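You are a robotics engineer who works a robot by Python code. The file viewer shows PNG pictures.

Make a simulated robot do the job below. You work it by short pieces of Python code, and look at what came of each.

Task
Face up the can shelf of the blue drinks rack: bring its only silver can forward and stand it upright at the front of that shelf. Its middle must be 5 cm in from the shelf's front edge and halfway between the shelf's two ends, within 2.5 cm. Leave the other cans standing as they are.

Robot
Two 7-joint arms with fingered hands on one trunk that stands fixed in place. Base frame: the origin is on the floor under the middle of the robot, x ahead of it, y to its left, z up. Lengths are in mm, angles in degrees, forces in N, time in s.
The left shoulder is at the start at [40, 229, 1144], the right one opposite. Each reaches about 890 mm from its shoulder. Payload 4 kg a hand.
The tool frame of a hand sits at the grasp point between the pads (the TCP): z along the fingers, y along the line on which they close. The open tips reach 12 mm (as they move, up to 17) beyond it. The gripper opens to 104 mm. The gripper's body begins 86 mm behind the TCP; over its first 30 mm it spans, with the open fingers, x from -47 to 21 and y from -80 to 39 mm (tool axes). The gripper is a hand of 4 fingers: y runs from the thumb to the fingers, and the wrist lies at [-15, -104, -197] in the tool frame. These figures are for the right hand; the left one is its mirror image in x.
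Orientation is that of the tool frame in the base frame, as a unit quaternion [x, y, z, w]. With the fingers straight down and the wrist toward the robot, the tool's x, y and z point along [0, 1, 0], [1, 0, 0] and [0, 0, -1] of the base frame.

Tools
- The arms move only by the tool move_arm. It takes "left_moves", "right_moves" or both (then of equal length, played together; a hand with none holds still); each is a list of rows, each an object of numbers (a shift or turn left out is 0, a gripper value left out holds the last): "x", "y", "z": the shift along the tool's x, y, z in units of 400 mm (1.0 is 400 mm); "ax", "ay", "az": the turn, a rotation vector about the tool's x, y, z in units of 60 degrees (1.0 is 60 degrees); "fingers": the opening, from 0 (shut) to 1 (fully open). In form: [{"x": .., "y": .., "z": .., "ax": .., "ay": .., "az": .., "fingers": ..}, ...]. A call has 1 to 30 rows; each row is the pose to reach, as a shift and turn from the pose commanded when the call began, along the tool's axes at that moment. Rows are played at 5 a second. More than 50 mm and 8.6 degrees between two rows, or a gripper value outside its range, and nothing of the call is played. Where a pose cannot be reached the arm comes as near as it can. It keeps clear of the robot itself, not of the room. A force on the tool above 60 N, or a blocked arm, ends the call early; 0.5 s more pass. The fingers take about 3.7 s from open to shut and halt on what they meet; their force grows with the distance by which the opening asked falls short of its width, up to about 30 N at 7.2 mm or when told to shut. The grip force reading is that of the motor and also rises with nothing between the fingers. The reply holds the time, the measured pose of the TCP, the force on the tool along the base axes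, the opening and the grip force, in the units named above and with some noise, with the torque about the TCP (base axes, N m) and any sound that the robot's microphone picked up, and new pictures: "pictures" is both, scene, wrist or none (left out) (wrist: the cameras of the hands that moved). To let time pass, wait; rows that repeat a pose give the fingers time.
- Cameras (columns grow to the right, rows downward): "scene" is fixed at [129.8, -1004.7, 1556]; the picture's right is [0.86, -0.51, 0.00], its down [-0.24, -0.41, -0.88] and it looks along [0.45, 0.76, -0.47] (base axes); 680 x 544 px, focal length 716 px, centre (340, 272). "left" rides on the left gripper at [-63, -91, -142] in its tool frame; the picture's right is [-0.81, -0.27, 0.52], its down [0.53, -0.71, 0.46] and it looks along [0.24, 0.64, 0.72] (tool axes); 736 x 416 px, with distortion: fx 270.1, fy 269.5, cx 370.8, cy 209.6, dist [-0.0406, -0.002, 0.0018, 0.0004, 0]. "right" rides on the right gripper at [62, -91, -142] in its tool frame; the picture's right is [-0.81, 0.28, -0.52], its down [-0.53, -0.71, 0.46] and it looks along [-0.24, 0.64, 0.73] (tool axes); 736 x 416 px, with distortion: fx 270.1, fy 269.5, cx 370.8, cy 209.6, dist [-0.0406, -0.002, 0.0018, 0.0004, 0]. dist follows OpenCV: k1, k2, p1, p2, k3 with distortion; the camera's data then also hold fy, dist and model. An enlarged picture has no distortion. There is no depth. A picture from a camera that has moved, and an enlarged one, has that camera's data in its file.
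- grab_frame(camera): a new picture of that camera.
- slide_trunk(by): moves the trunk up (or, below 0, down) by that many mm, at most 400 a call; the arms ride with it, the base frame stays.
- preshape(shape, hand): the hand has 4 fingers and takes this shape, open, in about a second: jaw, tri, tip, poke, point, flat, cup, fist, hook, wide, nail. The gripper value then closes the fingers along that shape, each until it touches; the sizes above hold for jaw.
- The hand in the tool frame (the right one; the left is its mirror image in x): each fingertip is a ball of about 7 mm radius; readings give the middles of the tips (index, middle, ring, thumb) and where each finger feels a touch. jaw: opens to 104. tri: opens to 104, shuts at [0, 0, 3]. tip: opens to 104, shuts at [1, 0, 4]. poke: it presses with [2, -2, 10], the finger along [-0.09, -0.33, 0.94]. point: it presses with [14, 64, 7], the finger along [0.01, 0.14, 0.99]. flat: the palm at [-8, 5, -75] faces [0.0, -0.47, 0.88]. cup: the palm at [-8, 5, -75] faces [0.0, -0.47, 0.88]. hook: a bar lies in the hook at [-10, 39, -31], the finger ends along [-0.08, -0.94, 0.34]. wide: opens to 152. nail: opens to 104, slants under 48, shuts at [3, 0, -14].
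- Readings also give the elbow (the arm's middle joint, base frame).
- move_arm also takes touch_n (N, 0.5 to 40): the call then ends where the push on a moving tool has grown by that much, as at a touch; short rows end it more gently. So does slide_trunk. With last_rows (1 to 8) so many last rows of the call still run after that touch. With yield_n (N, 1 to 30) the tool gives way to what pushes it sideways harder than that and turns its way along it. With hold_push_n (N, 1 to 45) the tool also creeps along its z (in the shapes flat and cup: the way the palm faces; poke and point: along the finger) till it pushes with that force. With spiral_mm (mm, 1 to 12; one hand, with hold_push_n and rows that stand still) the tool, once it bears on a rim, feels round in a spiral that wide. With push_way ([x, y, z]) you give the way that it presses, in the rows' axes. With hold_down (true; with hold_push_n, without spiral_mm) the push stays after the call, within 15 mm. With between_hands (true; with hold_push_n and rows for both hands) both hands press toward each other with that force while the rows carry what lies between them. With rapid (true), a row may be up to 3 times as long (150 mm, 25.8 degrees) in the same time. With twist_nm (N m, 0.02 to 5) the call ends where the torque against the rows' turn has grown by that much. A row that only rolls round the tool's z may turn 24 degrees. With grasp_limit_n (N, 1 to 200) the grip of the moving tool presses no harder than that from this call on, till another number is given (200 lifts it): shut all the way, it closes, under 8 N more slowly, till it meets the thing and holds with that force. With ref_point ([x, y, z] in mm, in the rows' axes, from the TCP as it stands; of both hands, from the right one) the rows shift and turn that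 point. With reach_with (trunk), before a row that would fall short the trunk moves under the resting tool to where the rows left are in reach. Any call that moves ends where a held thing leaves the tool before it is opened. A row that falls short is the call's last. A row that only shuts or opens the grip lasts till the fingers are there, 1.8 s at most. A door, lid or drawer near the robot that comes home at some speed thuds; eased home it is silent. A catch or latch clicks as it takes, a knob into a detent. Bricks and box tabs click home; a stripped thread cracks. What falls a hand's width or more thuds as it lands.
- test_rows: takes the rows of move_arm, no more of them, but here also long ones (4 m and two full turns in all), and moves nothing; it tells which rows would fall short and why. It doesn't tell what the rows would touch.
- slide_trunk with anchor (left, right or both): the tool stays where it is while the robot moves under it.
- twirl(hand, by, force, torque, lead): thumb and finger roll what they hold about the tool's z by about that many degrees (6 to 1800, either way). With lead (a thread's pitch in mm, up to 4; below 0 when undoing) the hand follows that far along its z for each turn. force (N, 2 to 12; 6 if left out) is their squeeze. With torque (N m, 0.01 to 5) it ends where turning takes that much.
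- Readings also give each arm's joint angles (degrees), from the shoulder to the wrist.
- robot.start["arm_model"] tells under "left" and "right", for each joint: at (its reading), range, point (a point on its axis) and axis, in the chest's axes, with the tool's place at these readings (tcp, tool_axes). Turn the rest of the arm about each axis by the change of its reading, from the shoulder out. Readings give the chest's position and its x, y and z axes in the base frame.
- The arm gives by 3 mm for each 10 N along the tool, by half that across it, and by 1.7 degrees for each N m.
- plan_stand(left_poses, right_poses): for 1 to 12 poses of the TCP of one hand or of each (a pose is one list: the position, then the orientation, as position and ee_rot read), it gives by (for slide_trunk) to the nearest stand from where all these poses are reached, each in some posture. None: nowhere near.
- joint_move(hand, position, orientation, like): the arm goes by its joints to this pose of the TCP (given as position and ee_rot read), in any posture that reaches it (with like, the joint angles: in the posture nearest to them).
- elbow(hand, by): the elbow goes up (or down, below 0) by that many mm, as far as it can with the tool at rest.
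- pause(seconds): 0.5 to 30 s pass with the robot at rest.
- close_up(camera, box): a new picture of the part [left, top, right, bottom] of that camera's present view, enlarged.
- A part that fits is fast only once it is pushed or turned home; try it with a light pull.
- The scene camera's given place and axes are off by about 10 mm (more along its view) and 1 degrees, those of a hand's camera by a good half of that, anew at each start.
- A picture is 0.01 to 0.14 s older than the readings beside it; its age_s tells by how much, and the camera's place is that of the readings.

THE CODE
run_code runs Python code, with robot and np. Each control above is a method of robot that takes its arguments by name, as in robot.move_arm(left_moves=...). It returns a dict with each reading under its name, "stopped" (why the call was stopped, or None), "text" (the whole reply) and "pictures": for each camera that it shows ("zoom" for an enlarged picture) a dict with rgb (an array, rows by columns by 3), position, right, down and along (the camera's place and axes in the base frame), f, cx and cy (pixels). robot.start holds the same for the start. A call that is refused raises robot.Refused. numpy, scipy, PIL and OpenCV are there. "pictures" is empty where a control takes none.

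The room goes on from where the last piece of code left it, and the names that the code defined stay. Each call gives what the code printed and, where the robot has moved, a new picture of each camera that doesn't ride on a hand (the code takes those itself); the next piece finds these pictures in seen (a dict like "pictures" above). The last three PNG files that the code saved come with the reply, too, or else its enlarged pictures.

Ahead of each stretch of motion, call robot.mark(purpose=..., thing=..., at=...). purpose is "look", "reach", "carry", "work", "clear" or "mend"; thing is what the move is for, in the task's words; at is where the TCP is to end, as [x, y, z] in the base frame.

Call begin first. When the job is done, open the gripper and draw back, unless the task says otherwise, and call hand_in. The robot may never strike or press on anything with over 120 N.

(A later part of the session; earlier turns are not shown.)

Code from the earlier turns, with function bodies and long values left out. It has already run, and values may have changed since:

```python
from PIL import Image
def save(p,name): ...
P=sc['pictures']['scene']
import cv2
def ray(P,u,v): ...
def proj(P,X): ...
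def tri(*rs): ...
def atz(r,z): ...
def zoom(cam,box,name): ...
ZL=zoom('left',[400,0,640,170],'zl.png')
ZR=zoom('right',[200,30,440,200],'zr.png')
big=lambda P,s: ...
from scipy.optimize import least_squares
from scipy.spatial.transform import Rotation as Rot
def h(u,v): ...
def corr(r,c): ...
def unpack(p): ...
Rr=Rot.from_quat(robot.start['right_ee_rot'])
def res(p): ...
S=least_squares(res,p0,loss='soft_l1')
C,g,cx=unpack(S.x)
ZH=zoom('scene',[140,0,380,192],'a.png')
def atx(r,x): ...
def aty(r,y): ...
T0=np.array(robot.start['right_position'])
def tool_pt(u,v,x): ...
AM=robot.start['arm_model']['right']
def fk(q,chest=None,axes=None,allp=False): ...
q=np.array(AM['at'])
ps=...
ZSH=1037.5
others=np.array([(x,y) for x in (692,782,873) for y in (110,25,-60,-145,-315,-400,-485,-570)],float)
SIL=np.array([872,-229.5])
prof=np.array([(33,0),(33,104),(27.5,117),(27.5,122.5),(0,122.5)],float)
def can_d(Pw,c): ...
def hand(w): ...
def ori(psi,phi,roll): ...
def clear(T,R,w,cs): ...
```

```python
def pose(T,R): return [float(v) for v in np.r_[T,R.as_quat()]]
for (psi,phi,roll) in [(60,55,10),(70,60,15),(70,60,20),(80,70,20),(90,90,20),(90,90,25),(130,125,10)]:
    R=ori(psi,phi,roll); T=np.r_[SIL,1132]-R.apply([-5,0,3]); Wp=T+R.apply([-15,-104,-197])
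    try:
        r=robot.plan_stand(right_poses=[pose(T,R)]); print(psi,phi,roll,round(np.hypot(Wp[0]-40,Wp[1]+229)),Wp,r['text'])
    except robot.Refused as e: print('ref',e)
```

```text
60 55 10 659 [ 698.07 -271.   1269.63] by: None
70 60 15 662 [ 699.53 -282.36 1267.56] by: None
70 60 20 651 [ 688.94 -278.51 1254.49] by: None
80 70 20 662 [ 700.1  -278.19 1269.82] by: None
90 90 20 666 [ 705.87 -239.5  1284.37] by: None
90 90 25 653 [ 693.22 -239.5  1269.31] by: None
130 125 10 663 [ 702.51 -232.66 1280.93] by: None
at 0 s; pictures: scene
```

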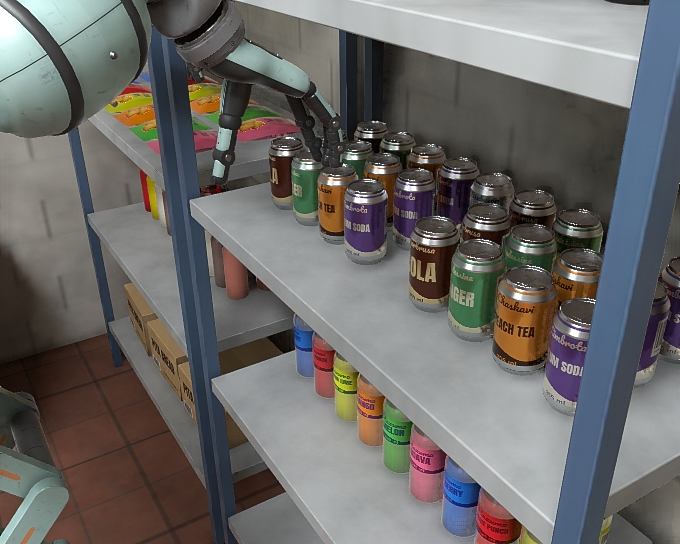

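```python
def row(T,R,Tc,Rc,f=None):
    s=Rc.inv().apply(np.array(T)-Tc)/400; a=np.degrees((Rc.inv()*R).as_rotvec())/60
    d=dict(zip(('x','y','z','ax','ay','az'),[float(v) for v in np.r_[s,a]]))
    if f is not None: d['fingers']=float(f)
    return d
import time
for (psi,phi,roll) in [(30,40,0),(60,55,10),(70,60,20),(90,90,25),(130,125,10),(0,30,0)]:
    R=ori(psi,phi,roll); T=np.r_[SIL,1132]-R.apply([-5,0,3]); Wp=T+R.apply([-15,-104,-197])
    t=time.time()
    for dx in (0,10,20,30,45,60):
        r=robot.plan_stand(right_poses=[pose(T-[dx,0,0],R)])
        if r.get('by') is not None: break
    print(psi,phi,roll,round(np.hypot(Wp[0]-40,Wp[1]+229)),'dx',dx,r['text'],round(time.time()-t,1))
    print(robot.test_rows(right_moves=[row(T,R,T0,Rr)])['text'])
```

```text
30 40 0 642 dx 20 by: 100.0 0.5
right hand would fall short: row 1 (row 1: joint 1, 2 at its end (1 is at the shoulder); short by 95.0 mm and 15.0 degrees; another posture of the arm reaches the last pose; with reach_with the robot looks for a place from which the rows are in reach)
right fingertips at the last pose, as now bent (base frame): [[906.0, -275.0, 1141.0], [897.0, -281.0, 1128.0], [885.0, -288.0, 1117.0], [843.0, -176.0, 1137.0]]
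60 55 10 659 dx 30 by: 100.0 0.6
right hand would fall short: row 1 (row 1: joint 1, 2 at its end (1 is at the shoulder); short by 103.0 mm and 10.0 degrees; the last pose is in reach with the trunk moved by 50.0 mm; with reach_with the robot looks for a place from which the rows are in reach)
right fingertips at the last pose, as now bent (base frame): [[924.0, -248.0, 1149.0], [919.0, -261.0, 1139.0], [912.0, -276.0, 1133.0], [821.0, -196.0, 1126.0]]
70 60 20 651 dx 30 by: 100.0 0.7
right hand would fall short: row 1 (row 1: joint 1, 2 at its end (1 is at the shoulder); short by 87.0 mm and 7.0 degrees; another posture of the arm reaches the last pose; with reach_with the robot looks for a place from which the rows are in reach)
right fingertips at the last pose, as now bent (base frame): [[923.0, -237.0, 1158.0], [922.0, -252.0, 1150.0], [918.0, -268.0, 1145.0], [819.0, -205.0, 1116.0]]
90 90 25 653 dx 30 by: 100.0 0.7
right hand would fall short: row 1 (row 1: joint 1, 2 at its end (1 is at the shoulder); short by 110.0 mm and 5.0 degrees; another posture of the arm reaches the last pose; with reach_with the robot looks for a place from which the rows are in reach)
right fingertips at the last pose, as now bent (base frame): [[923.0, -217.0, 1158.0], [924.0, -234.0, 1157.0], [923.0, -251.0, 1161.0], [817.0, -223.0, 1109.0]]
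130 125 10 663 dx 45 by: 100.0 0.8
right hand would fall short: row 1 (row 1: joint 2, 7 at its end (1 is at the shoulder); short by 166.0 mm and 17.0 degrees; the last pose is in reach with the trunk moved by 100.0 mm; with reach_with the robot looks for a place from which the rows are in reach)
right fingertips at the last pose, as now bent (base frame): [[909.0, -184.0, 1137.0], [918.0, -195.0, 1146.0], [924.0, -206.0, 1159.0], [823.0, -262.0, 1121.0]]
0 30 0 662 dx 45 by: 0.0 0.9
right hand would fall short: row 1 (row 1: joint 1, 2 at its end (1 is at the shoulder); short by 121.0 mm and 26.0 degrees; the last pose is in reach with the trunk moved by 50.0 mm; with reach_with the robot looks for a place from which the rows are in reach)
right fingertips at the last pose, as now bent (base frame): [[876.0, -286.0, 1142.0], [868.0, -287.0, 1127.0], [856.0, -287.0, 1114.0], [872.0, -169.0, 1138.0]]
at 0 s; pictures: scene
```

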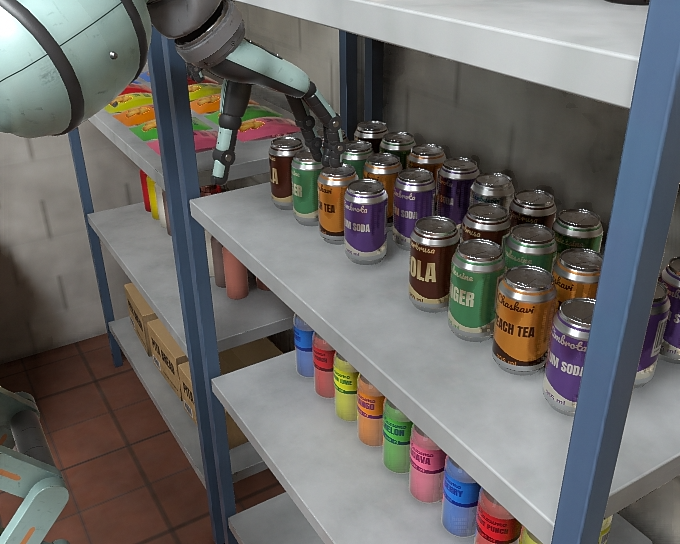

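```python
near=others[(others[:,1]>-420)&(others[:,1]<-40)]
out=[]
for psi in range(50,171,5):
  for phi in list(range(35,146,5)):
    for roll in (0,5,10,15,20,25):
        R=ori(psi,phi,roll)
        # index/middle contact no higher than 1140
        tipsC=R.apply([[6,40,3],[-11,40,4]])-R.apply([-3,0,3])
        zc=1140-tipsC[:,2].max()
        T=np.r_[SIL,zc]-R.apply([-3,0,3]); Wp=T+R.apply([-15,-104,-197]); rc=np.hypot(Wp[0]-40,Wp[1]+229)
        if rc>654: continue
        c=clear(T,R,84,near); cam=T+R.apply([62,-91,-142])
        out.append((min(c.values()),roll,psi,phi,round(rc),round(zc),round(Wp[2]),cam.round(),c))
for roll in (0,5,10,15,20,25):
    for side in (0,1):
        l=sorted([o for o in out if o[1]==roll and (o[3]>90)==side],key=lambda o:-o[0])[:3]
        for o in l: print(o)
    print()
```

```text
(-25.7, 0, 50, 40, 651, 1133, 1252, array([ 758., -224., 1276.]), {'thumb': 23.4, 'index': 8.1, 'mid': -11.5, 'ring': -25.7, 'palm': -0.5, 'wrist': 16.4})
(-27.5, 0, 55, 35, 654, 1133, 1238, array([ 751., -244., 1269.]), {'thumb': 19.0, 'index': 5.4, 'mid': -13.8, 'ring': -27.5, 'palm': -8.2, 'wrist': 3.1})
(-28.2, 0, 50, 35, 646, 1133, 1238, array([ 750., -233., 1269.]), {'thumb': 21.3, 'index': 3.7, 'mid': -14.0, 'ring': -28.2, 'palm': -9.7, 'wrist': 6.0})
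(-9.3, 0, 160, 145, 650, 1134, 1259, array([ 694., -262., 1164.]), {'thumb': 4.1, 'index': -8.9, 'mid': -9.3, 'ring': 1.8, 'palm': 8.8, 'wrist': 38.4})
(-10.1, 0, 155, 145, 646, 1134, 1259, array([ 692., -246., 1164.]), {'thumb': 7.5, 'index': -10.1, 'mid': -9.3, 'ring': 4.0, 'palm': 7.5, 'wrist': 44.8})
(-10.5, 0, 145, 140, 653, 1135, 1272, array([ 695., -216., 1178.]), {'thumb': 15.4, 'index': -10.5, 'mid': -4.4, 'ring': 11.5, 'palm': 16.5, 'wrist': 50.0})

(-20.7, 5, 50, 45, 649, 1130, 1254, array([ 756., -206., 1270.]), {'thumb': 23.1, 'index': 13.4, 'mid': -8.5, 'ring': -20.7, 'palm': 4.5, 'wrist': 21.1})
(-21.5, 5, 55, 40, 650, 1130, 1239, array([ 748., -227., 1264.]), {'thumb': 22.9, 'index': 10.6, 'mid': -8.7, 'ring': -21.5, 'palm': -5.4, 'wrist': 6.6})
(-25.1, 5, 50, 40, 643, 1130, 1239, array([ 748., -216., 1264.]), {'thumb': 23.4, 'index': 9.1, 'mid': -11.1, 'ring': -25.1, 'palm': -4.5, 'wrist': 11.0})
(-8.5, 5, 160, 145, 648, 1131, 1246, array([ 693., -264., 1152.]), {'thumb': 4.3, 'index': -8.5, 'mid': -6.8, 'ring': 4.3, 'palm': 9.5, 'wrist': 28.1})
(-8.9, 5, 155, 140, 653, 1131, 1259, array([ 694., -250., 1166.]), {'thumb': 7.8, 'index': -8.9, 'mid': -4.9, 'ring': 8.6, 'palm': 15.0, 'wrist': 37.9})
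(-9.3, 5, 145, 140, 647, 1131, 1259, array([ 693., -219., 1166.]), {'thumb': 15.5, 'index': -9.3, 'mid': -2.6, 'ring': 13.4, 'palm': 14.9, 'wrist': 48.2})

(-14.2, 10, 50, 55, 653, 1128, 1264, array([ 763., -177., 1266.]), {'thumb': 22.7, 'index': 22.1, 'mid': 0.9, 'ring': -14.2, 'palm': 16.3, 'wrist': 36.7})
(-15.0, 10, 55, 50, 650, 1127, 1253, array([ 752., -198., 1262.]), {'thumb': 27.1, 'index': 20.3, 'mid': -0.6, 'ring': -15.0, 'palm': 6.5, 'wrist': 21.2})
(-15.5, 10, 60, 45, 652, 1127, 1240, array([ 744., -221., 1257.]), {'thumb': 24.2, 'index': 17.6, 'mid': -2.9, 'ring': -15.5, 'palm': -3.3, 'wrist': 6.8})
(-5.9, 10, 140, 135, 648, 1128, 1258, array([ 694., -210., 1168.]), {'thumb': 19.9, 'index': -5.9, 'mid': 4.6, 'ring': 20.9, 'palm': 20.9, 'wrist': 48.1})
(-6.1, 10, 145, 135, 650, 1128, 1258, array([ 693., -226., 1168.]), {'thumb': 15.9, 'index': -6.1, 'mid': 2.4, 'ring': 18.5, 'palm': 21.8, 'wrist': 41.5})
(-7.0, 10, 135, 135, 647, 1128, 1258, array([ 697., -195., 1168.]), {'thumb': 24.1, 'index': -7.0, 'mid': 6.5, 'ring': 23.4, 'palm': 19.0, 'wrist': 42.2})

(-4.9, 15, 60, 60, 653, 1125, 1260, array([ 752., -179., 1254.]), {'thumb': 30.9, 'index': 31.3, 'mid': 11.4, 'ring': -4.9, 'palm': 17.2, 'wrist': 31.0})
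(-5.4, 15, 65, 55, 654, 1125, 1249, array([ 743., -202., 1252.]), {'thumb': 33.4, 'index': 28.8, 'mid': 9.3, 'ring': -5.4, 'palm': 8.7, 'wrist': 16.2})
(-8.6, 15, 55, 60, 651, 1125, 1260, array([ 757., -169., 1254.]), {'thumb': 26.7, 'index': 29.1, 'mid': 8.4, 'ring': -8.6, 'palm': 19.7, 'wrist': 36.7})
(1.5, 15, 125, 125, 653, 1126, 1264, array([ 704., -180., 1181.]), {'thumb': 32.7, 'index': 1.5, 'mid': 20.5, 'ring': 37.4, 'palm': 25.0, 'wrist': 46.0})
(0.5, 15, 130, 125, 654, 1126, 1264, array([ 701., -195., 1181.]), {'thumb': 28.5, 'index': 0.5, 'mid': 17.8, 'ring': 34.7, 'palm': 27.6, 'wrist': 48.8})
(-1.9, 15, 120, 130, 650, 1125, 1254, array([ 709., -159., 1169.]), {'thumb': 22.7, 'index': -1.9, 'mid': 18.5, 'ring': 35.4, 'palm': 16.6, 'wrist': 30.4})

(5.7, 20, 65, 70, 653, 1123, 1261, array([ 750., -160., 1241.]), {'thumb': 34.5, 'index': 41.3, 'mid': 22.2, 'ring': 5.7, 'palm': 28.0, 'wrist': 39.9})
(5.2, 20, 70, 65, 652, 1123, 1253, array([ 740., -184., 1241.]), {'thumb': 38.7, 'index': 39.5, 'mid': 21.1, 'ring': 5.2, 'palm': 19.5, 'wrist': 24.2})
(2.2, 20, 60, 70, 653, 1123, 1261, array([ 757., -150., 1241.]), {'thumb': 30.4, 'index': 38.3, 'mid': 19.2, 'ring': 2.2, 'palm': 30.2, 'wrist': 46.4})
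(10.1, 20, 110, 120, 653, 1123, 1256, array([ 718., -149., 1180.]), {'thumb': 27.3, 'index': 10.1, 'mid': 31.7, 'ring': 48.4, 'palm': 25.3, 'wrist': 33.3})
(8.6, 20, 115, 120, 650, 1123, 1256, array([ 711., -162., 1180.]), {'thumb': 31.7, 'index': 8.6, 'mid': 30.0, 'ring': 46.7, 'palm': 27.0, 'wrist': 39.1})
(7.7, 20, 120, 120, 649, 1123, 1256, array([ 706., -177., 1180.]), {'thumb': 36.4, 'index': 7.7, 'mid': 27.6, 'ring': 44.6, 'palm': 29.1, 'wrist': 45.4})

(34.4, 25, 90, 90, 653, 1123, 1260, array([ 728., -164., 1216.]), {'thumb': 44.3, 'index': 41.6, 'mid': 48.3, 'ring': 34.4, 'palm': 44.1, 'wrist': 40.9})
(30.1, 25, 85, 90, 653, 1123, 1260, array([ 734., -152., 1216.]), {'thumb': 40.0, 'index': 43.3, 'mid': 44.7, 'ring': 30.1, 'palm': 47.0, 'wrist': 47.1})
(28.6, 25, 85, 85, 652, 1122, 1258, array([ 731., -165., 1220.]), {'thumb': 43.5, 'index': 46.6, 'mid': 43.7, 'ring': 28.6, 'palm': 39.8, 'wrist': 38.1})
(36.3, 25, 95, 95, 653, 1123, 1261, array([ 725., -165., 1211.]), {'thumb': 44.7, 'index': 36.3, 'mid': 52.4, 'ring': 39.0, 'palm': 47.5, 'wrist': 42.8})
(34.7, 25, 90, 95, 653, 1123, 1261, array([ 731., -152., 1211.]), {'thumb': 40.4, 'index': 38.0, 'mid': 48.7, 'ring': 34.7, 'palm': 47.3, 'wrist': 48.2})
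(32.1, 25, 95, 100, 652, 1123, 1259, array([ 727., -153., 1203.]), {'thumb': 39.2, 'index': 32.1, 'mid': 52.4, 'ring': 39.1, 'palm': 43.6, 'wrist': 45.9})
at 0 s; pictures: none, as the robot has not moved
```

```python
def finger(mcp,L,tip):
    mcp=np.array(mcp,float);tip=np.array(tip,float)
    def f(a):
        an=np.array([a[0],a[0]-a[1],a[0]-1.75*a[1]]); return mcp+np.cumsum(np.c_[np.sin(an),np.cos(an)]*np.array(L)[:,None],axis=0)
    a=least_squares(lambda a:f(a)[-1]-tip,[.5,.4],bounds=([-2,0],[2,2])).x
    return f(a)
from functools import lru_cache
@lru_cache(None)
def hand(w):
    dl=(104-w)/2; pts_=[];rs=[];nm=[]
    def chain(n,l):
        for (a,ra),(b,rb) in zip(l[:-1],l[1:]):
            for t in np.linspace(0,1,6): pts_.append(np.array(a)*(1-t)+np.array(b)*t);rs.append(ra*(1-t)+rb*t);nm.append(n)
    for n,x,m,L,t in [('ring',-28,(32,-80),(46,27.5,15),(60-dl,0)),('mid',-11,(33,-79),(49,28,15),(59-dl,4)),('index',6,(29,-73),(40,28,15),(59-dl,3))]:
        j=finger(m,L,t); chain(n,[((x,*j[2]),7),((x,*j[1]),8.5),((x,*j[0]),9.5),((x,*m),11)])
    j=finger((30.6,-93),(41,35.5,23.5),(59-dl,3))*[-1,1]
    chain('thumb',[((0,*j[2]),8),((0,*j[1]),11),((0,*j[0]),12),((0,-31,-93),16)])
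    for x in (-33,-12,8): chain('palm',[((x,22,-84),14),((x,-40,-115),16)])
    chain('wrist',[((-15,-59,-136),40),((-15,-104,-197),48)])
    chain('cam',[((62,-91,-142),28),((30,-80,-150),25)])
    return np.array(pts_),np.array(rs),np.array(nm)
def clear(T,R,w,cs):
    p,r,n=hand(w);Pw=R.apply(p)+T
    d=np.min([can_d(Pw,c) for c in cs],axis=0)-r
    return {k:round(float(d[n==k].min()),1) for k in ('thumb','index','mid','ring','palm','wrist','cam')}
for psi,phi,roll in [(65,65,17),(70,68,20),(72,72,20),(75,72,21),(78,76,22),(82,80,23),(90,90,25)]:
    R=ori(psi,phi,roll); T=np.r_[SIL,1125]-R.apply([-6,0,3]); Wp=T+R.apply([-15,-104,-197])
    print(psi,phi,roll,round(np.hypot(Wp[0]-40,Wp[1]+229)),Wp,clear(T,R,96,near),min(clear(T,R,96,[SIL]).values()),(T+R.apply([[6,43,3],[-11,43,4],[-28,38,0],[0,-43,3]]))[:,2])
Rx=Rot.from_euler('y',0.0134)
def fk2(q,dz=0):
    X,O,ps=fk(q,chest=np.array(robot.start['chest position'])+[0.0134*dz,0,dz],allp=True)
    return Rx.apply(X),Rx*Rot.from_matrix(O),Rx.apply(ps)
lo,hi=np.array(AM['range']).T
def ik(T,R,q0,dz,w=0.02):
    def f(q):
        X,O,_=fk2(q,dz); return np.r_[X-T,np.degrees((O*R.inv()).as_rotvec())*3,(q-q0)*w]
    s=least_squares(f,np.clip(q0,lo+1,hi-1),bounds=(lo,hi)); return s.x,np.linalg.norm(s.fun[:6])
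RG=ori(78,76,22); Tpre=np.array([520,-229,1195.])
qs=np.array(AM['at']); q1,e=ik(T0,Rr,qs,115);print(q1,e)
rng=np.random.default_rng(0); sols=[]
for i in range(40):
    q0=rng.uniform(lo,hi);q0[0]=rng.uniform(20,100);q0[1]=rng.uniform(10,70)
    q,e=ik(Tpre,RG,q0,115)
    if e<1:
        path=np.array([fk2(q1+(q-q1)*t,115)[0] for t in np.linspace(0,1,21)])
        sols.append((np.linalg.norm(np.diff(path,axis=0),axis=1).sum(),q,fk2(q,115)[2][3],path.max(0),path.min(0)))
for s in sorted(sols,key=lambda s:s[0])[:14]: print(round(s[0]),*[v.round() for v in s[1:]])
```

```text
65 65 17 656 [ 695.67 -249.54 1264.3 ] {'thumb': 29.0, 'index': 38.0, 'mid': 22.6, 'ring': 6.8, 'palm': 23.7, 'wrist': 35.9, 'cam': 64.6} 8.9 [1142.42 1134.68 1129.82 1114.85]
70 68 20 654 [ 693.17 -253.02 1260.52] {'thumb': 31.4, 'index': 43.4, 'mid': 28.8, 'ring': 13.5, 'palm': 26.9, 'wrist': 33.9, 'cam': 58.6} 8.1 [1143.93 1137.08 1132.87 1112.41]
72 72 20 657 [ 696.34 -246.41 1265.56] {'thumb': 31.7, 'index': 47.4, 'mid': 33.1, 'ring': 17.7, 'palm': 31.2, 'wrist': 39.1, 'cam': 56.7} 8.1 [1143.19 1137.36 1134.29 1112.04]
75 72 21 656 [ 695.12 -254.95 1262.71] {'thumb': 34.0, 'index': 48.8, 'mid': 34.9, 'ring': 20.2, 'palm': 30.7, 'wrist': 35.0, 'cam': 56.0} 8.0 [1143.87 1138.08 1134.93 1111.32]
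78 76 22 656 [ 695.5  -250.38 1263.95] {'thumb': 35.1, 'index': 53.2, 'mid': 39.8, 'ring': 25.1, 'palm': 34.9, 'wrist': 37.9, 'cam': 51.9} 7.9 [1143.8  1139.09 1137.   1110.24]
82 80 23 656 [ 695.53 -248.72 1264.23] {'thumb': 37.0, 'index': 54.4, 'mid': 45.1, 'ring': 30.6, 'palm': 38.8, 'wrist': 39.4, 'cam': 46.9} 7.8 [1143.72 1140.1  1139.05 1109.16]
90 90 25 653 [ 693.22 -238.5  1262.31] {'thumb': 38.3, 'index': 45.7, 'mid': 54.6, 'ring': 40.9, 'palm': 47.2, 'wrist': 44.2, 'cam': 31.3} 7.9 [1143.17 1142.27 1143.78 1106.83]
[   7.98  120.29   19.96  117.56  -71.78   67.18 -143.14] 0.008055591706060608
332 [  60.   58.  -38.  138. -138.   91. -108.] [ 240. -512. 1177.] [ 520. -229. 1305.] [ 435. -411. 1172.]
340 [  82.   67.  -64.  138. -135.   81.  -97.] [ 220. -534. 1245.] [ 520. -229. 1305.] [ 434. -418. 1176.]
347 [  97.   69.  -81.  138. -134.   77.  -93.] [ 211. -538. 1278.] [ 520. -229. 1305.] [ 432. -422. 1177.]
349 [ 104.   69.  -88.  138. -134.   75.  -91.] [ 207. -539. 1292.] [ 520. -229. 1305.] [ 432. -424. 1177.]
350 [  42.   25.   -7.  138. -157.  112. -141.] [ 288. -370. 1040.] [ 520. -229. 1305.] [ 437. -414. 1162.]
352 [ 126.   67. -113.  138. -133.   68.  -84.] [ 196. -535. 1339.] [ 520. -229. 1305.] [ 431. -425. 1176.]
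375 [-13. 147.  12. 138.  32. -38. 139.] [ 157. -411. 1533.] [ 530. -172. 1337.] [ 439. -353. 1195.]
513 [ 128.   67. -116.  138.   47.  -67.   97.] [ 194. -534. 1345.] [ 567. -223. 1439.] [ 439. -353. 1195.]
538 [ 118.   68. -105.  138.   46.  -71.   93.] [ 200. -538. 1322.] [ 568. -229. 1448.] [ 439. -353. 1195.]
553 [112.  69. -98. 138.  46. -72.  92.] [ 203. -539. 1309.] [ 568. -229. 1453.] [ 439. -353. 1195.]
557 [111.  69. -96. 138.  46. -73.  91.] [ 204. -539. 1306.] [ 568. -229. 1454.] [ 439. -353. 1195.]
562 [109.  69. -94. 138.  46. -73.  91.] [ 205. -539. 1302.] [ 568. -229. 1456.] [ 439. -353. 1195.]
607 [ 91.  68. -74. 138.  45. -78.  86.] [ 214. -537. 1266.] [ 568. -229. 1469.] [ 439. -353. 1195.]
615 [ 88.  68. -71. 138.  45. -79.  85.] [ 216. -537. 1259.] [ 568. -229. 1471.] [ 439. -353. 1195.]
at 0 s; pictures: none, as the robot has not moved
```

```python
RG=ori(70,68,19); Tpre=np.array([580,-231,1195.])
robot.mark(purpose='reach',thing='silver can',at=[871,-231,1124])
r=robot.slide_trunk(by=130,anchor='both'); print(r['text'])
dz=r['chest position'][2]-1142
q1=np.array(r['right_joint angles']); print(fk2(q1,dz)[0])
qp,e=ik(Tpre,RG,np.array([58,50,-35,128,-140,88,-115.]),dz); print(qp,e)
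p,rr,n=hand(104)
for t in np.linspace(0,1,11):
    X,O,ps=fk2(q1+(qp-q1)*t,dz); Pw=O.apply(p)+X
    up=np.hypot(np.maximum(0,540-Pw[:,0]),np.maximum(0,1427-Pw[:,2]))-rr
    print(X.round(),ps[3].round(),'upper',up.min().round(),'cans',min(clear(X,O,104,others).values()))
q=qp
for T in ([700,-231,1185],[800,-231,1170],[871,-231,1165],[871,-231,1124]):
    q,e=ik(np.array(T,float),RG,q,dz);print(T,q.round(),round(e,1))
```

```text
time: 2.7
left_position: [451.7, 38.0, 1312.2]
left_ee_rot: [0.706, 0.708, 0.001, -0.001]
left_force: [0.0, 0.0, 0.2]
left_wrist_torque: [-0.01, -0.02, 0.0]
left_opening: 103.7
left_grasp_force: 0.1
left_shape: jaw
left_fingertips: [[-5.5, 58.1, 2.7], [11.5, 58.9, 4.0], [28.3, 59.8, -0.2], [0.7, -59.4, 1.8]]
left_joint angles: [109.3, 24.2, -66.7, 113.3, 79.9, -110.6, 83.9]
left_elbow: [344.2, 346.3, 1394.2]
right_position: [439.3, -353.2, 1303.5]
right_ee_rot: [0.707, 0.707, -0.001, 0.0]
right_force: [0.6, 0.1, -0.5]
right_wrist_torque: [-0.01, -0.01, 0.01]
right_opening: 103.6
right_grasp_force: 0.3
right_shape: jaw
right_fingertips: [[6.3, 57.4, 2.5], [-11.1, 59.9, 4.5], [-27.5, 58.9, 0.4], [-0.4, -59.2, 1.8]]
right_joint angles: [8.1, 120.0, 17.3, 119.5, -73.5, 64.5, -142.1]
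right_elbow: [44.4, -523.6, 1456.7]
trunk travel left (down, up): [-479.0, 28.0]
chest position: [16.9, 0.6, 1274.5]
chest axes: [[0.9999, 0.0, -0.0134], [0.0, 1.0, 0.0], [0.0134, 0.0, 0.9999]]
[ 441.89 -352.83 1304.55]
[  53.96   50.42  -33.82  127.03 -144.87   87.86 -107.54] 0.0019264834345656386
[ 442. -353. 1305.] [  65. -523. 1457.] upper 67.0 cans 211.3
[ 445. -385. 1287.] [  59. -543. 1418.] upper 79.0 cans 196.7
[ 450. -406. 1265.] [  60. -559. 1378.] upper 91.0 cans 180.3
[ 460. -417. 1241.] [  67. -569. 1337.] upper 106.0 cans 162.2
[ 473. -418. 1218.] [  81. -573. 1298.] upper 121.0 cans 141.7
[ 489. -408. 1198.] [ 102. -572. 1261.] upper 129.0 cans 118.8
[ 508. -388. 1183.] [ 127. -565. 1228.] upper 130.0 cans 95.7
[ 529. -359. 1174.] [ 157. -552. 1200.] upper 128.0 cans 78.0
[ 549. -323. 1173.] [ 190. -534. 1178.] upper 124.0 cans 59.1
[ 567. -279. 1180.] [ 225. -511. 1163.] upper 119.0 cans 47.0
[ 580. -231. 1195.] [ 260. -484. 1155.] upper 113.0 cans 58.4
[700, -231, 1185] [  61.   40.  -39.  101. -149.   76. -118.] 0.0
[800, -231, 1170] [  69.   29.  -42.   73. -150.   63. -127.] 0.0
[871, -231, 1165] [  78.   17.  -43.   43. -147.   50. -139.] 0.0
[871, -231, 1124] [  74.   17.  -44.   43. -148.   46. -137.] 0.0
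at 3 s; pictures: scene
```

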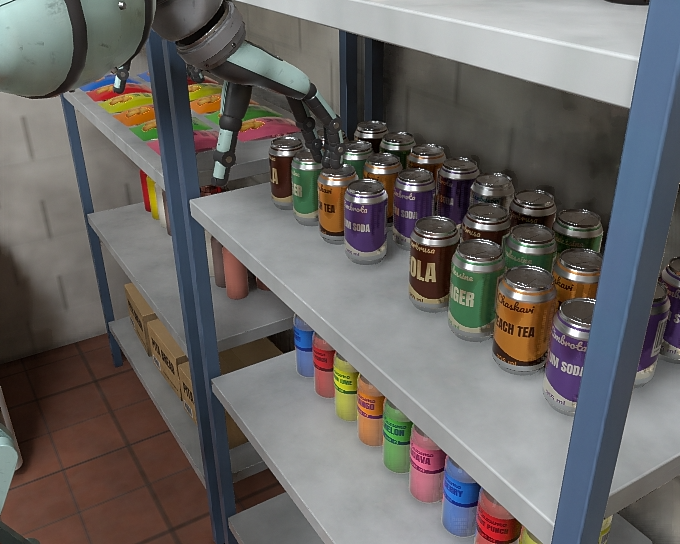

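```python
Tpre=np.array([580,-231,1200.])
robot.mark(purpose='reach',thing='silver can',at=[580,-231,1200])
r=robot.joint_move(hand='right',position=Tpre.tolist(),orientation=RG.as_quat().tolist(),like=qp.tolist()); print(r['text'])
R1=robot.grab_frame(camera='right')['pictures']['right']; big(R1,2).save('r.png')
for x in (871,880,890,900,920):
    rows=[row(Tpre+(np.array([x,-231,1124])-Tpre)*t,RG,Tpre,RG) for t in np.linspace(.1,1,10)]
    print(x,robot.test_rows(right_moves=rows)['text'].split('\n')[0])
```

```text
time: 6.6
left_position: [452.5, 36.8, 1314.2]
left_ee_rot: [0.706, 0.708, 0.001, -0.001]
left_force: [0.3, 0.1, -0.2]
left_wrist_torque: [-0.03, 0.0, 0.01]
left_opening: 103.7
left_grasp_force: 0.0
left_shape: jaw
left_fingertips: [[-5.5, 58.1, 2.7], [11.5, 58.9, 4.0], [28.3, 59.8, -0.2], [0.7, -59.4, 1.8]]
left_joint angles: [109.3, 24.3, -66.6, 113.4, 80.0, -110.7, 83.9]
left_elbow: [344.2, 346.3, 1394.2]
right_position: [580.4, -230.6, 1200.8]
right_ee_rot: [0.775, 0.581, 0.246, 0.023]
right_force: [0.1, 0.7, -0.1]
right_wrist_torque: [0.02, 0.01, -0.02]
right_opening: 103.6
right_grasp_force: 0.0
right_shape: jaw
right_fingertips: [[6.3, 57.4, 2.5], [-11.1, 59.9, 4.5], [-27.5, 58.9, 0.4], [-0.4, -59.2, 1.8]]
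right_joint angles: [65.0, 57.2, -47.5, 126.5, -140.6, 82.2, -100.0]
right_elbow: [235.0, -504.3, 1205.6]
trunk travel left (down, up): [-479.0, 28.0]
chest position: [17.9, 0.2, 1274.6]
chest axes: [[0.9999, -0.0001, -0.0135], [0.0001, 1.0, 0.0001], [0.0135, -0.0001, 0.9999]]
871 every row is in reach
880 every row is in reach
890 right hand would fall short: row 10 (row 10: the arm is stretched; short by 10.0 mm and 0.0 degrees; no clear posture reaches the last pose from here; with reach_with the robot looks for a place from which the rows are in reach)
900 right hand would fall short: row 10 (row 10: the arm is stretched; short by 20.0 mm and 0.0 degrees; no clear posture reaches the last pose from here; with reach_with the robot looks for a place from which the rows are in reach)
920 right hand would fall short: row 9, 10 (row 9: the arm is stretched; short by 7.0 mm and 0.0 degrees; no clear posture reaches the last pose from here; with reach_with the robot looks for a place from which the rows are in reach)
at 7 s; pictures: scene, r.png
```

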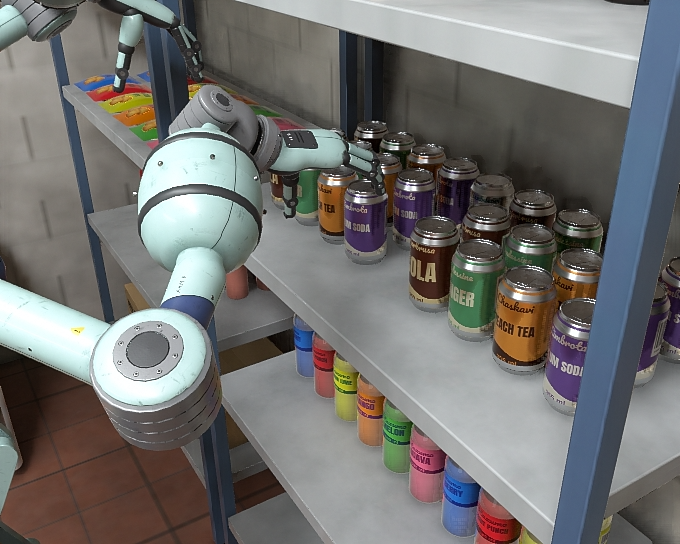

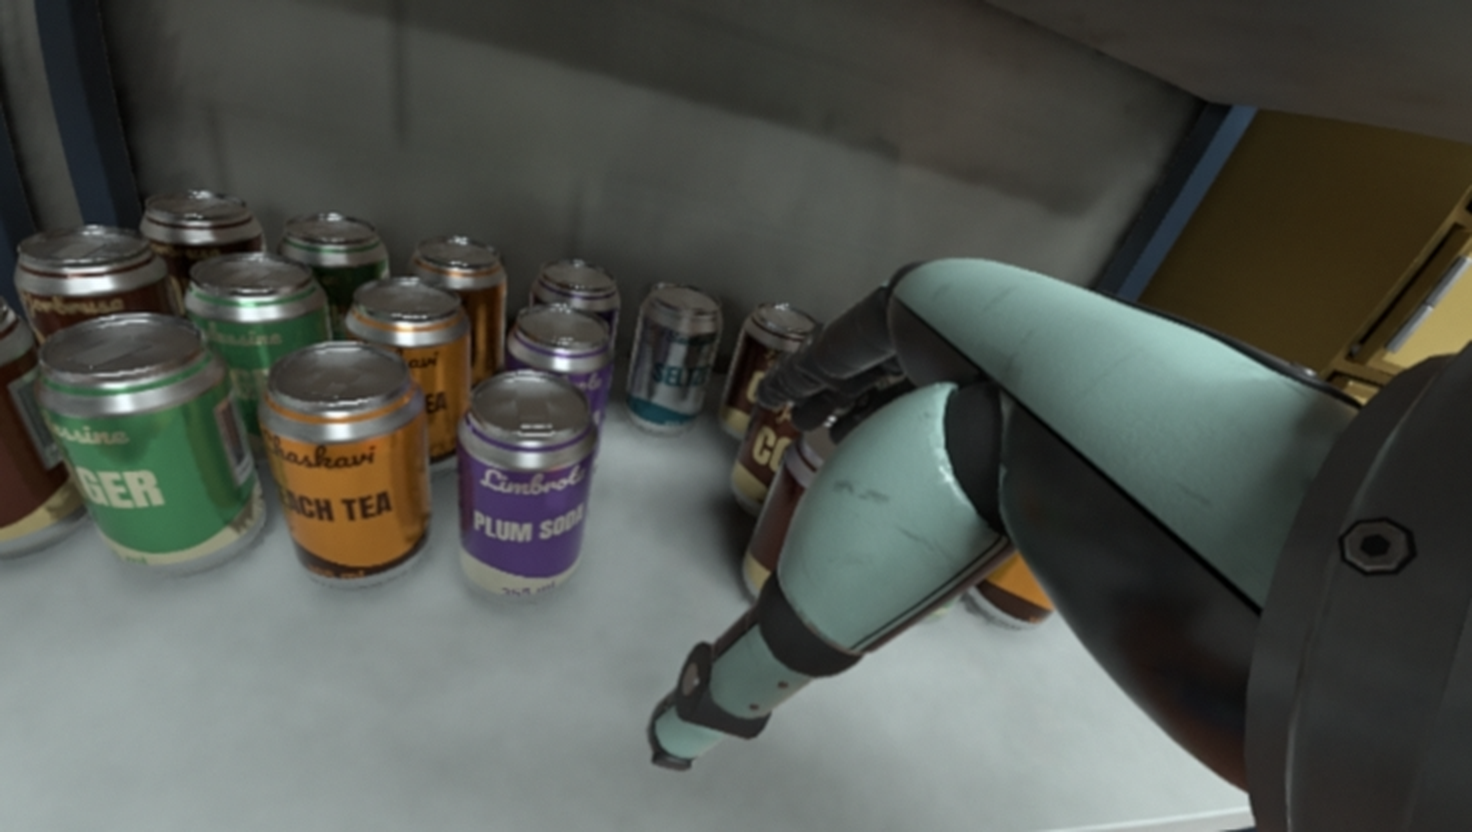

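```python
Z1=zoom('right',[220,115,420,228],'a.png')
Q1=Rot.from_quat(r['right_ee_rot'])
def corrR(rr_,Q,c):
    M=Q*Rr.inv(); return corr(rr_,np.r_[M.apply(c[:3]),M.apply(c[3:])])
def cam_corr(Pp,c,Q=None):
    if Q is not None:
        M=Q*Rr.inv(); c=np.r_[M.apply(c[:3]),M.apply(c[3:])]
    D=dict(Pp);E=Rot.from_rotvec(np.radians(c[3:]));D['position']=Pp['position']+c[:3]
    for k in ('right','down','along'): D[k]=E.apply(Pp[k])
    return D
def overlay(D,cs,name,s=2,zs=None):
    zs=ZSH if zs is None else zs
    im=np.array(big(D,s))
    for c in cs:
        for rad,zz in ((27.5,122.5),(33,104),(33,10)):
            for a in np.linspace(0,2*np.pi,48):
                u=(proj(D,[c[0]+rad*np.cos(a),c[1]+rad*np.sin(a),zs+zz])+.5)*s
                cv2.circle(im,(int(u[0]),int(u[1])),1,(255,0,0),-1)
    Image.fromarray(im).save(name)
overlay(cam_corr(Z1,C[2],Q1),[cx[k] for k in ('silver','pf','pb','cb','pm')],'b.png')
```

```text
a.png (416, 736, 3) {'position': array([ 453.4, -180.5, 1318.6]), 'right': array([-0.13, -0.96,  0.25]), 'down': array([-0.56, -0.14, -0.82]), 'along': array([ 0.82, -0.25, -0.51]), 'f': 972.4, 'cx': 556.0, 'cy': 349.3, 'age_s': 0.089}
at 7 s; pictures: a.png, b.png
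```

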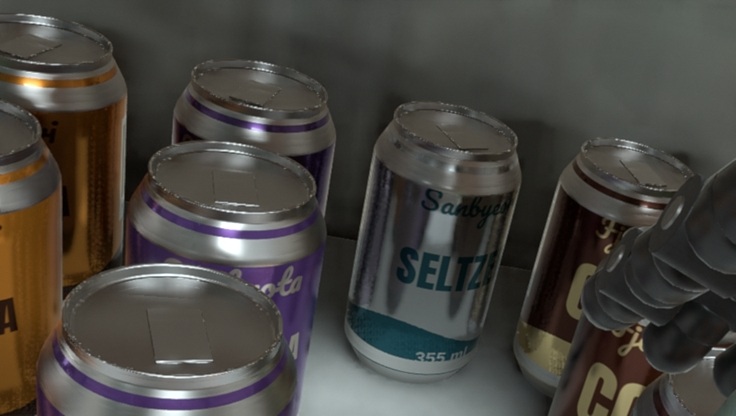

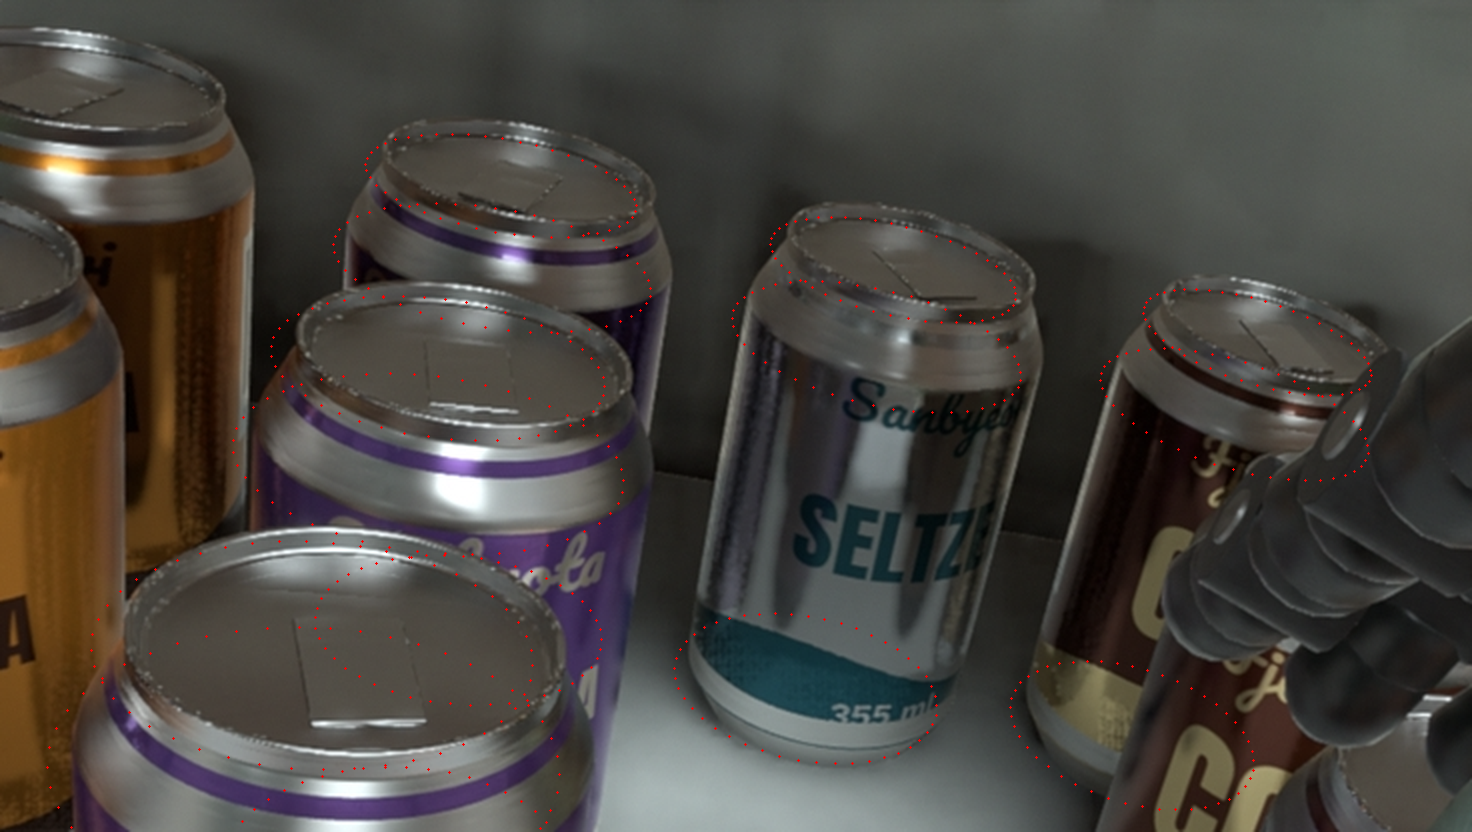

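```python
extra=[(k,Q1,ray(Z1,*uv)) for k,uv in dict(silver=(456,128),pf=(173,315),pm=(232,176),pb=(259,86),cb=(638,165)).items()]
def res2(p):
    C,g,cx=unpack(p); out=list(res(p))
    for k,Q,r_ in extra:
        o,d=corrR(r_,Q,C[2]); v=np.r_[cx[k],g[0]]-o; out.extend(np.cross(v/np.linalg.norm(v),d)/.002)
    return np.array(out)
S=least_squares(res2,S.x,loss='soft_l1'); C,g,cx=unpack(S.x)
print(C,g,cx,S.fun[-15:],sep='\n'); print('mid',(g[4]+g[5])/2)
print('front',[atz(corrR(ray(R1,*h(*uv)),Q1,C[2]),g[1]) for uv in [(1070,830),(1248,810)]])
SIL=cx['silver'];ZSH=g[0]-122.5
near=np.array([cx[k] for k in ('pf','pm','pb','cf','cm','cb')])
TG=np.r_[SIL,ZSH+85]-RG.apply([-6,0,3]); print('TG',TG,clear(TG,RG,100,near),clear(TG,RG,100,[SIL]))
Ta=TG+[-40,0,50]
for t in np.linspace(0,1,6): print(clear(Tpre+(Ta-Tpre)*t,RG,104,np.r_[near,[SIL]]))
```

```text
[[ 3.03 13.87 -2.52  0.64  0.61 -0.87]
 [-5.9  -0.6   9.8   0.06 -0.19 -0.74]
 [ 3.7  -3.45 -3.84  0.07  0.24 -0.18]]
[1162.48 1040.91   -0.45  539.68  235.94 -691.81  622.83  203.72]
{'cb': array([ 864.94, -318.38]), 'cf': array([ 686.87, -316.61]), 'cm': array([ 773.6 , -319.45]), 'k1': array([686.58, 103.99]), 'k2': array([862.06,  97.82]), 'k3': array([861.43,  16.45]), 'k4': array([779.48, -63.06]), 'of': array([688.98, -64.54]), 'pb': array([ 869.61, -150.14]), 'pf': array([ 687.78, -148.74]), 'pm': array([ 778.91, -151.24]), 'silver': array([ 865.66, -233.67])}
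[-0.02 -0.02 -0.06 -0.03 -0.33 -0.12 -0.15  0.06 -0.3   0.06  0.12  0.19
  0.02  0.23 -0.15]
mid -227.93401908104323
front [array([ 537.34, -446.17, 1040.91]), array([ 535.4 , -585.51, 1040.91])]
TG [ 865.64 -228.94 1129.73] {'thumb': 28.1, 'index': 41.6, 'mid': 27.2, 'ring': 12.4, 'palm': 23.8, 'wrist': 32.4, 'cam': 58.6} {'thumb': 13.9, 'index': 7.3, 'mid': 14.8, 'ring': 20.3, 'palm': 31.2, 'wrist': 66.4, 'cam': 105.9}
{'thumb': 134.0, 'index': 76.6, 'mid': 64.7, 'ring': 57.7, 'palm': 135.0, 'wrist': 198.3, 'cam': 231.9}
{'thumb': 90.0, 'index': 62.4, 'mid': 47.7, 'ring': 38.6, 'palm': 103.2, 'wrist': 158.2, 'cam': 191.9}
{'thumb': 51.5, 'index': 69.1, 'mid': 54.1, 'ring': 41.9, 'palm': 85.5, 'wrist': 123.1, 'cam': 156.3}
{'thumb': 27.0, 'index': 59.5, 'mid': 43.6, 'ring': 32.0, 'palm': 80.7, 'wrist': 96.2, 'cam': 128.2}
{'thumb': 34.5, 'index': 33.8, 'mid': 30.1, 'ring': 36.5, 'palm': 76.9, 'wrist': 81.2, 'cam': 111.7}
{'thumb': 20.6, 'index': 29.0, 'mid': 22.1, 'ring': 23.0, 'palm': 74.0, 'wrist': 78.1, 'cam': 106.1}
at 7 s; pictures: none, as the robot has not moved
```

```python
from scipy.interpolate import PchipInterpolator
from scipy.spatial.transform import Slerp
cur=[Tpre.copy(),RG]
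def path(wps,n):
    W=np.array([cur[0]]+[np.array(w,float) for w in wps]); s=np.r_[0,np.cumsum(np.linalg.norm(np.diff(W,axis=0),axis=1))]
    u=np.arange(1,n+1)/n; u=u*u*(3-2*u)
    return PchipInterpolator(s,W)(u*s[-1]),u
def go(wps,n,R=None,f=None,**kw):
    Ts,u=path(wps,n); R=cur[1] if R is None else R
    Rs=Slerp([0,1],Rot.concatenate([cur[1],R]))(u)
    rows=[row(Ts[i],Rs[i],cur[0],cur[1],f) for i in range(n)]
    r=robot.move_arm(right_moves=rows,**kw)
    if r['stopped']: cur[0]=np.array(r['right_position']);cur[1]=Rot.from_quat(r['right_ee_rot'])
    else: cur[0]=Ts[-1];cur[1]=R
    show(r);return r
def show(r): print({k:v for k,v in r.items() if (k.startswith('right') or k in('stopped','time') or 'sound' in k or 'chest p' in k)})
Ta=TG+[-3,0,44]
Ts,u=path([TG+[-60,0,48],Ta],12); print([min(clear(T,RG,104,np.r_[near,[SIL]]).values()) for T in Ts])
robot.mark(purpose='reach',thing='silver can',at=TG.round().tolist())
r=go([TG+[-60,0,48],Ta],12,pictures='wrist')
R2=r['pictures']['right'];Q2=Rot.from_quat(r['right_ee_rot'])
overlay(cam_corr(R2,C[2],Q2),[cx[k] for k in ('silver','pb','cb','pm')],'r.png')
Z2=zoom('right',[180,190,520,382],'a.png')
ZS3=zoom('scene',[400,100,600,260],'b.png')
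```

```text
[54.2, 46.0, 38.1, 35.2, 41.1, 27.4, 25.8, 22.1, 19.1, 19.0, 24.0, 19.7]
{'stopped': None, 'time': 9.7, 'right_position': [861.8, -231.0, 1174.1], 'right_ee_rot': [0.775, 0.581, 0.246, 0.023], 'right_force': [-0.9, 0.4, 0.7], 'right_wrist_torque': [-0.01, -0.03, -0.01], 'right_opening': 103.6, 'right_grasp_force': 0.0, 'right_shape': 'jaw', 'right_fingertips': [[6.3, 57.4, 2.5], [-11.1, 59.9, 4.5], [-27.5, 58.9, 0.4], [-0.4, -59.2, 1.8]], 'right_joint angles': [81.6, 22.0, -56.3, 47.3, -138.9, 49.3, -131.7], 'right_elbow': [367.7, -333.9, 1244.6], "right joints allow a turn about the tool's z of": [30.0, -20.0], 'chest position': [18.4, 0.4, 1274.6]}
a.png (416, 736, 3) {'position': array([ 735.6, -180.6, 1291.6]), 'right': array([-0.13, -0.96,  0.26]), 'down': array([-0.56, -0.14, -0.82]), 'along': array([ 0.82, -0.25, -0.51]), 'f': 562.4, 'cx': 415.0, 'cy': 42.3, 'age_s': 0.085}
b.png (544, 680, 3) {'position': array([  129.8, -1004.7,  1556. ]), 'right': array([ 0.86, -0.51,  0.  ]), 'down': array([-0.24, -0.41, -0.88]), 'along': array([ 0.45,  0.76, -0.47]), 'f': 2433.1, 'cx': -204.0, 'cy': 584.8, 'age_s': 0.093}
at 10 s; pictures: scene, r.png, a.png, b.png
```

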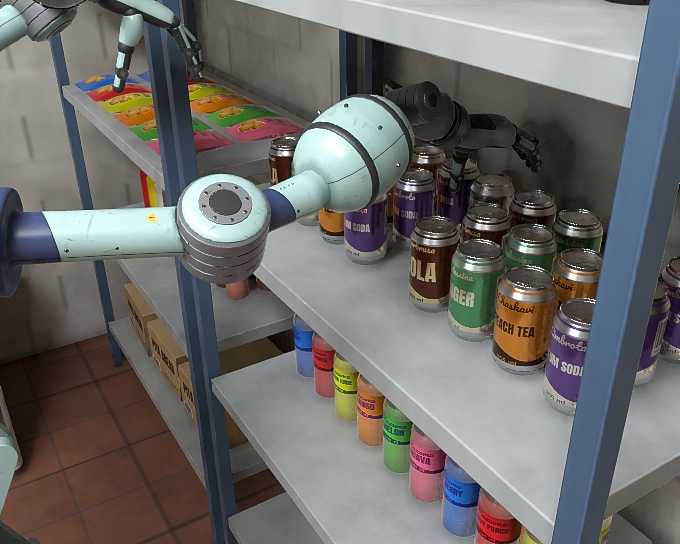

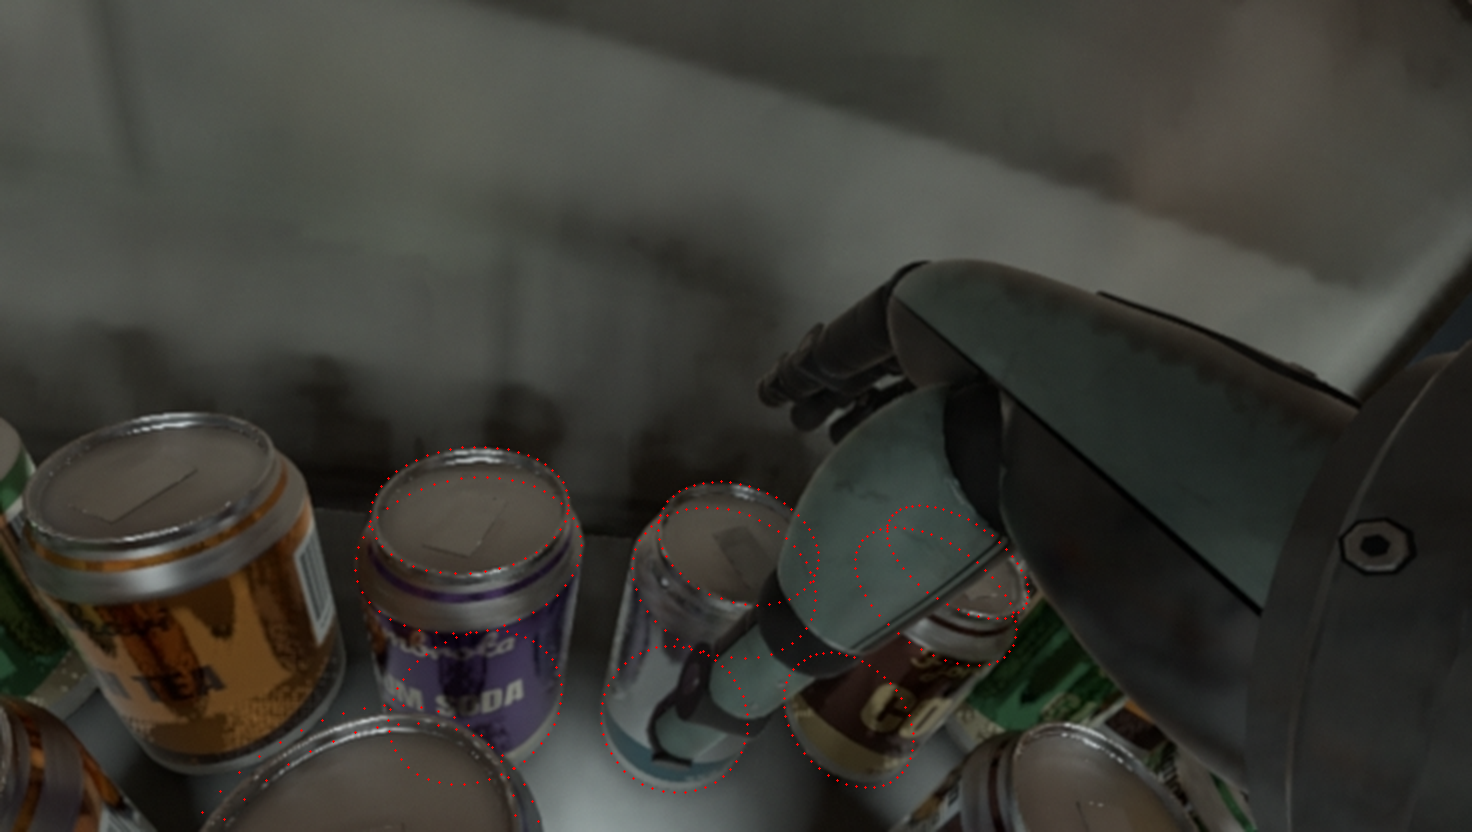

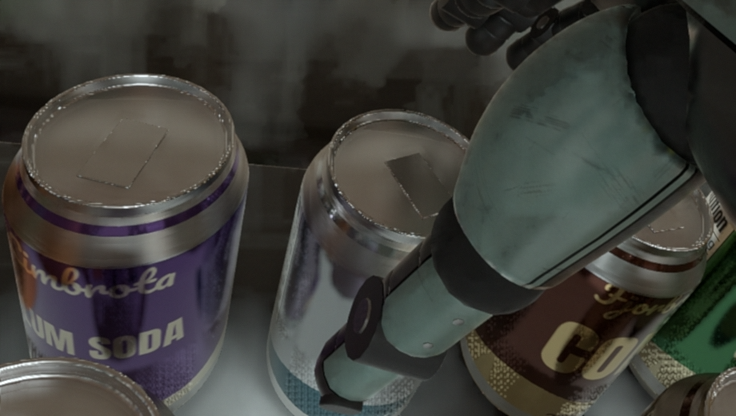

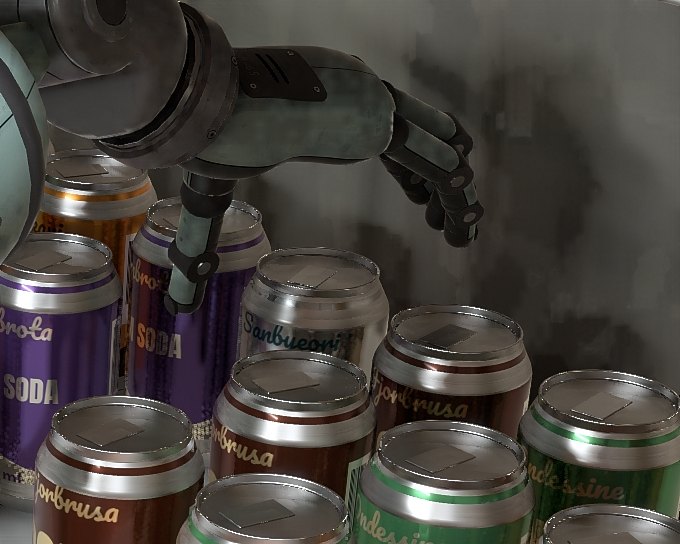

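```python
tips2=Q2.apply(r['right_fingertips'])+r['right_position']
print([proj(cam_corr(ZS3,C[0]),t) for t in tips2]); print([proj(cam_corr(Z2,C[2],Q2),t) for t in tips2])
extra+=[('pb',Q2,ray(Z2,129,138)),('silver',Q2,ray(Z2,411,170))]
def res3(p):
    C,g,cx=unpack(p); out=list(res2(p))
    for X,(o,d),s in [(tips2[3],corr(ray(ZS3,184,297),C[0]),.0015),(tips2[2],corr(ray(ZS3,461,230),C[0]),.0015),(tips2[1],corrR(ray(Z2,484,37),Q2,C[2]),.006),(tips2[0],corrR(ray(Z2,447,13),Q2,C[2]),.006),(tips2[3],corrR(ray(Z2,341,384),Q2,C[2]),.01)]:
        v=X-o; out.extend(np.cross(v/np.linalg.norm(v),d)/s)
    return np.array(out)
S=least_squares(res3,S.x,loss='soft_l1'); C,g,cx=unpack(S.x)
print(C,g,cx,S.fun[-21:],sep='\n'); print('mid',(g[4]+g[5])/2)
SIL=cx['silver'];ZSH=g[0]-122.5
near=np.array([cx[k] for k in ('pf','pm','pb','cf','cm','cb')])
TG=np.r_[SIL,ZSH+84]-RG.apply([-5,0,3]); print('TG',TG,clear(TG,RG,100,near),clear(TG,RG,100,[SIL]))
```

```text
[array([422.72, 191.15]), array([446.32, 216.58]), array([461.74, 234.57]), array([189.23, 299.71])]
[array([440.5 ,   9.54]), array([475.6,  32.5]), array([514.99,  52.29]), array([344.32, 355.3 ])]
[[ 5.9  18.11 -3.43  0.56  0.63 -0.94]
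 [-2.79 -2.56  7.64  0.12 -0.2  -0.7 ]
 [ 7.29 -3.95 -7.    0.14  0.2  -0.12]]
[1161.99 1039.78   -0.43  542.54  234.64 -689.19  622.9   205.11]
{'cb': array([ 865.6 , -317.73]), 'cf': array([ 687.98, -316.2 ]), 'cm': array([ 774.19, -318.95]), 'k1': array([687.57, 101.04]), 'k2': array([862.72,  95.95]), 'k3': array([861.95,  14.96]), 'k4': array([780.4 , -64.18]), 'of': array([690.22, -65.8 ]), 'pb': array([ 869.24, -150.76]), 'pf': array([ 689.42, -149.55]), 'pm': array([ 780.06, -151.91]), 'silver': array([ 866.27, -233.23])}
[-0.02  0.37  0.08  0.36  0.08  0.33  0.51  0.02  0.89  0.57 -0.55  0.13
 -0.83  0.19 -1.55 -0.66  0.07 -1.25  0.37  1.59 -0.14]
mid -227.27791742434238
TG [ 866.05 -229.41 1127.89] {'thumb': 27.6, 'index': 40.0, 'mid': 25.5, 'ring': 10.7, 'palm': 22.3, 'wrist': 30.8, 'cam': 57.4} {'thumb': 13.7, 'index': 6.5, 'mid': 15.0, 'ring': 20.7, 'palm': 30.1, 'wrist': 65.9, 'cam': 105.1}
at 10 s; pictures: none, as the robot has not moved
```

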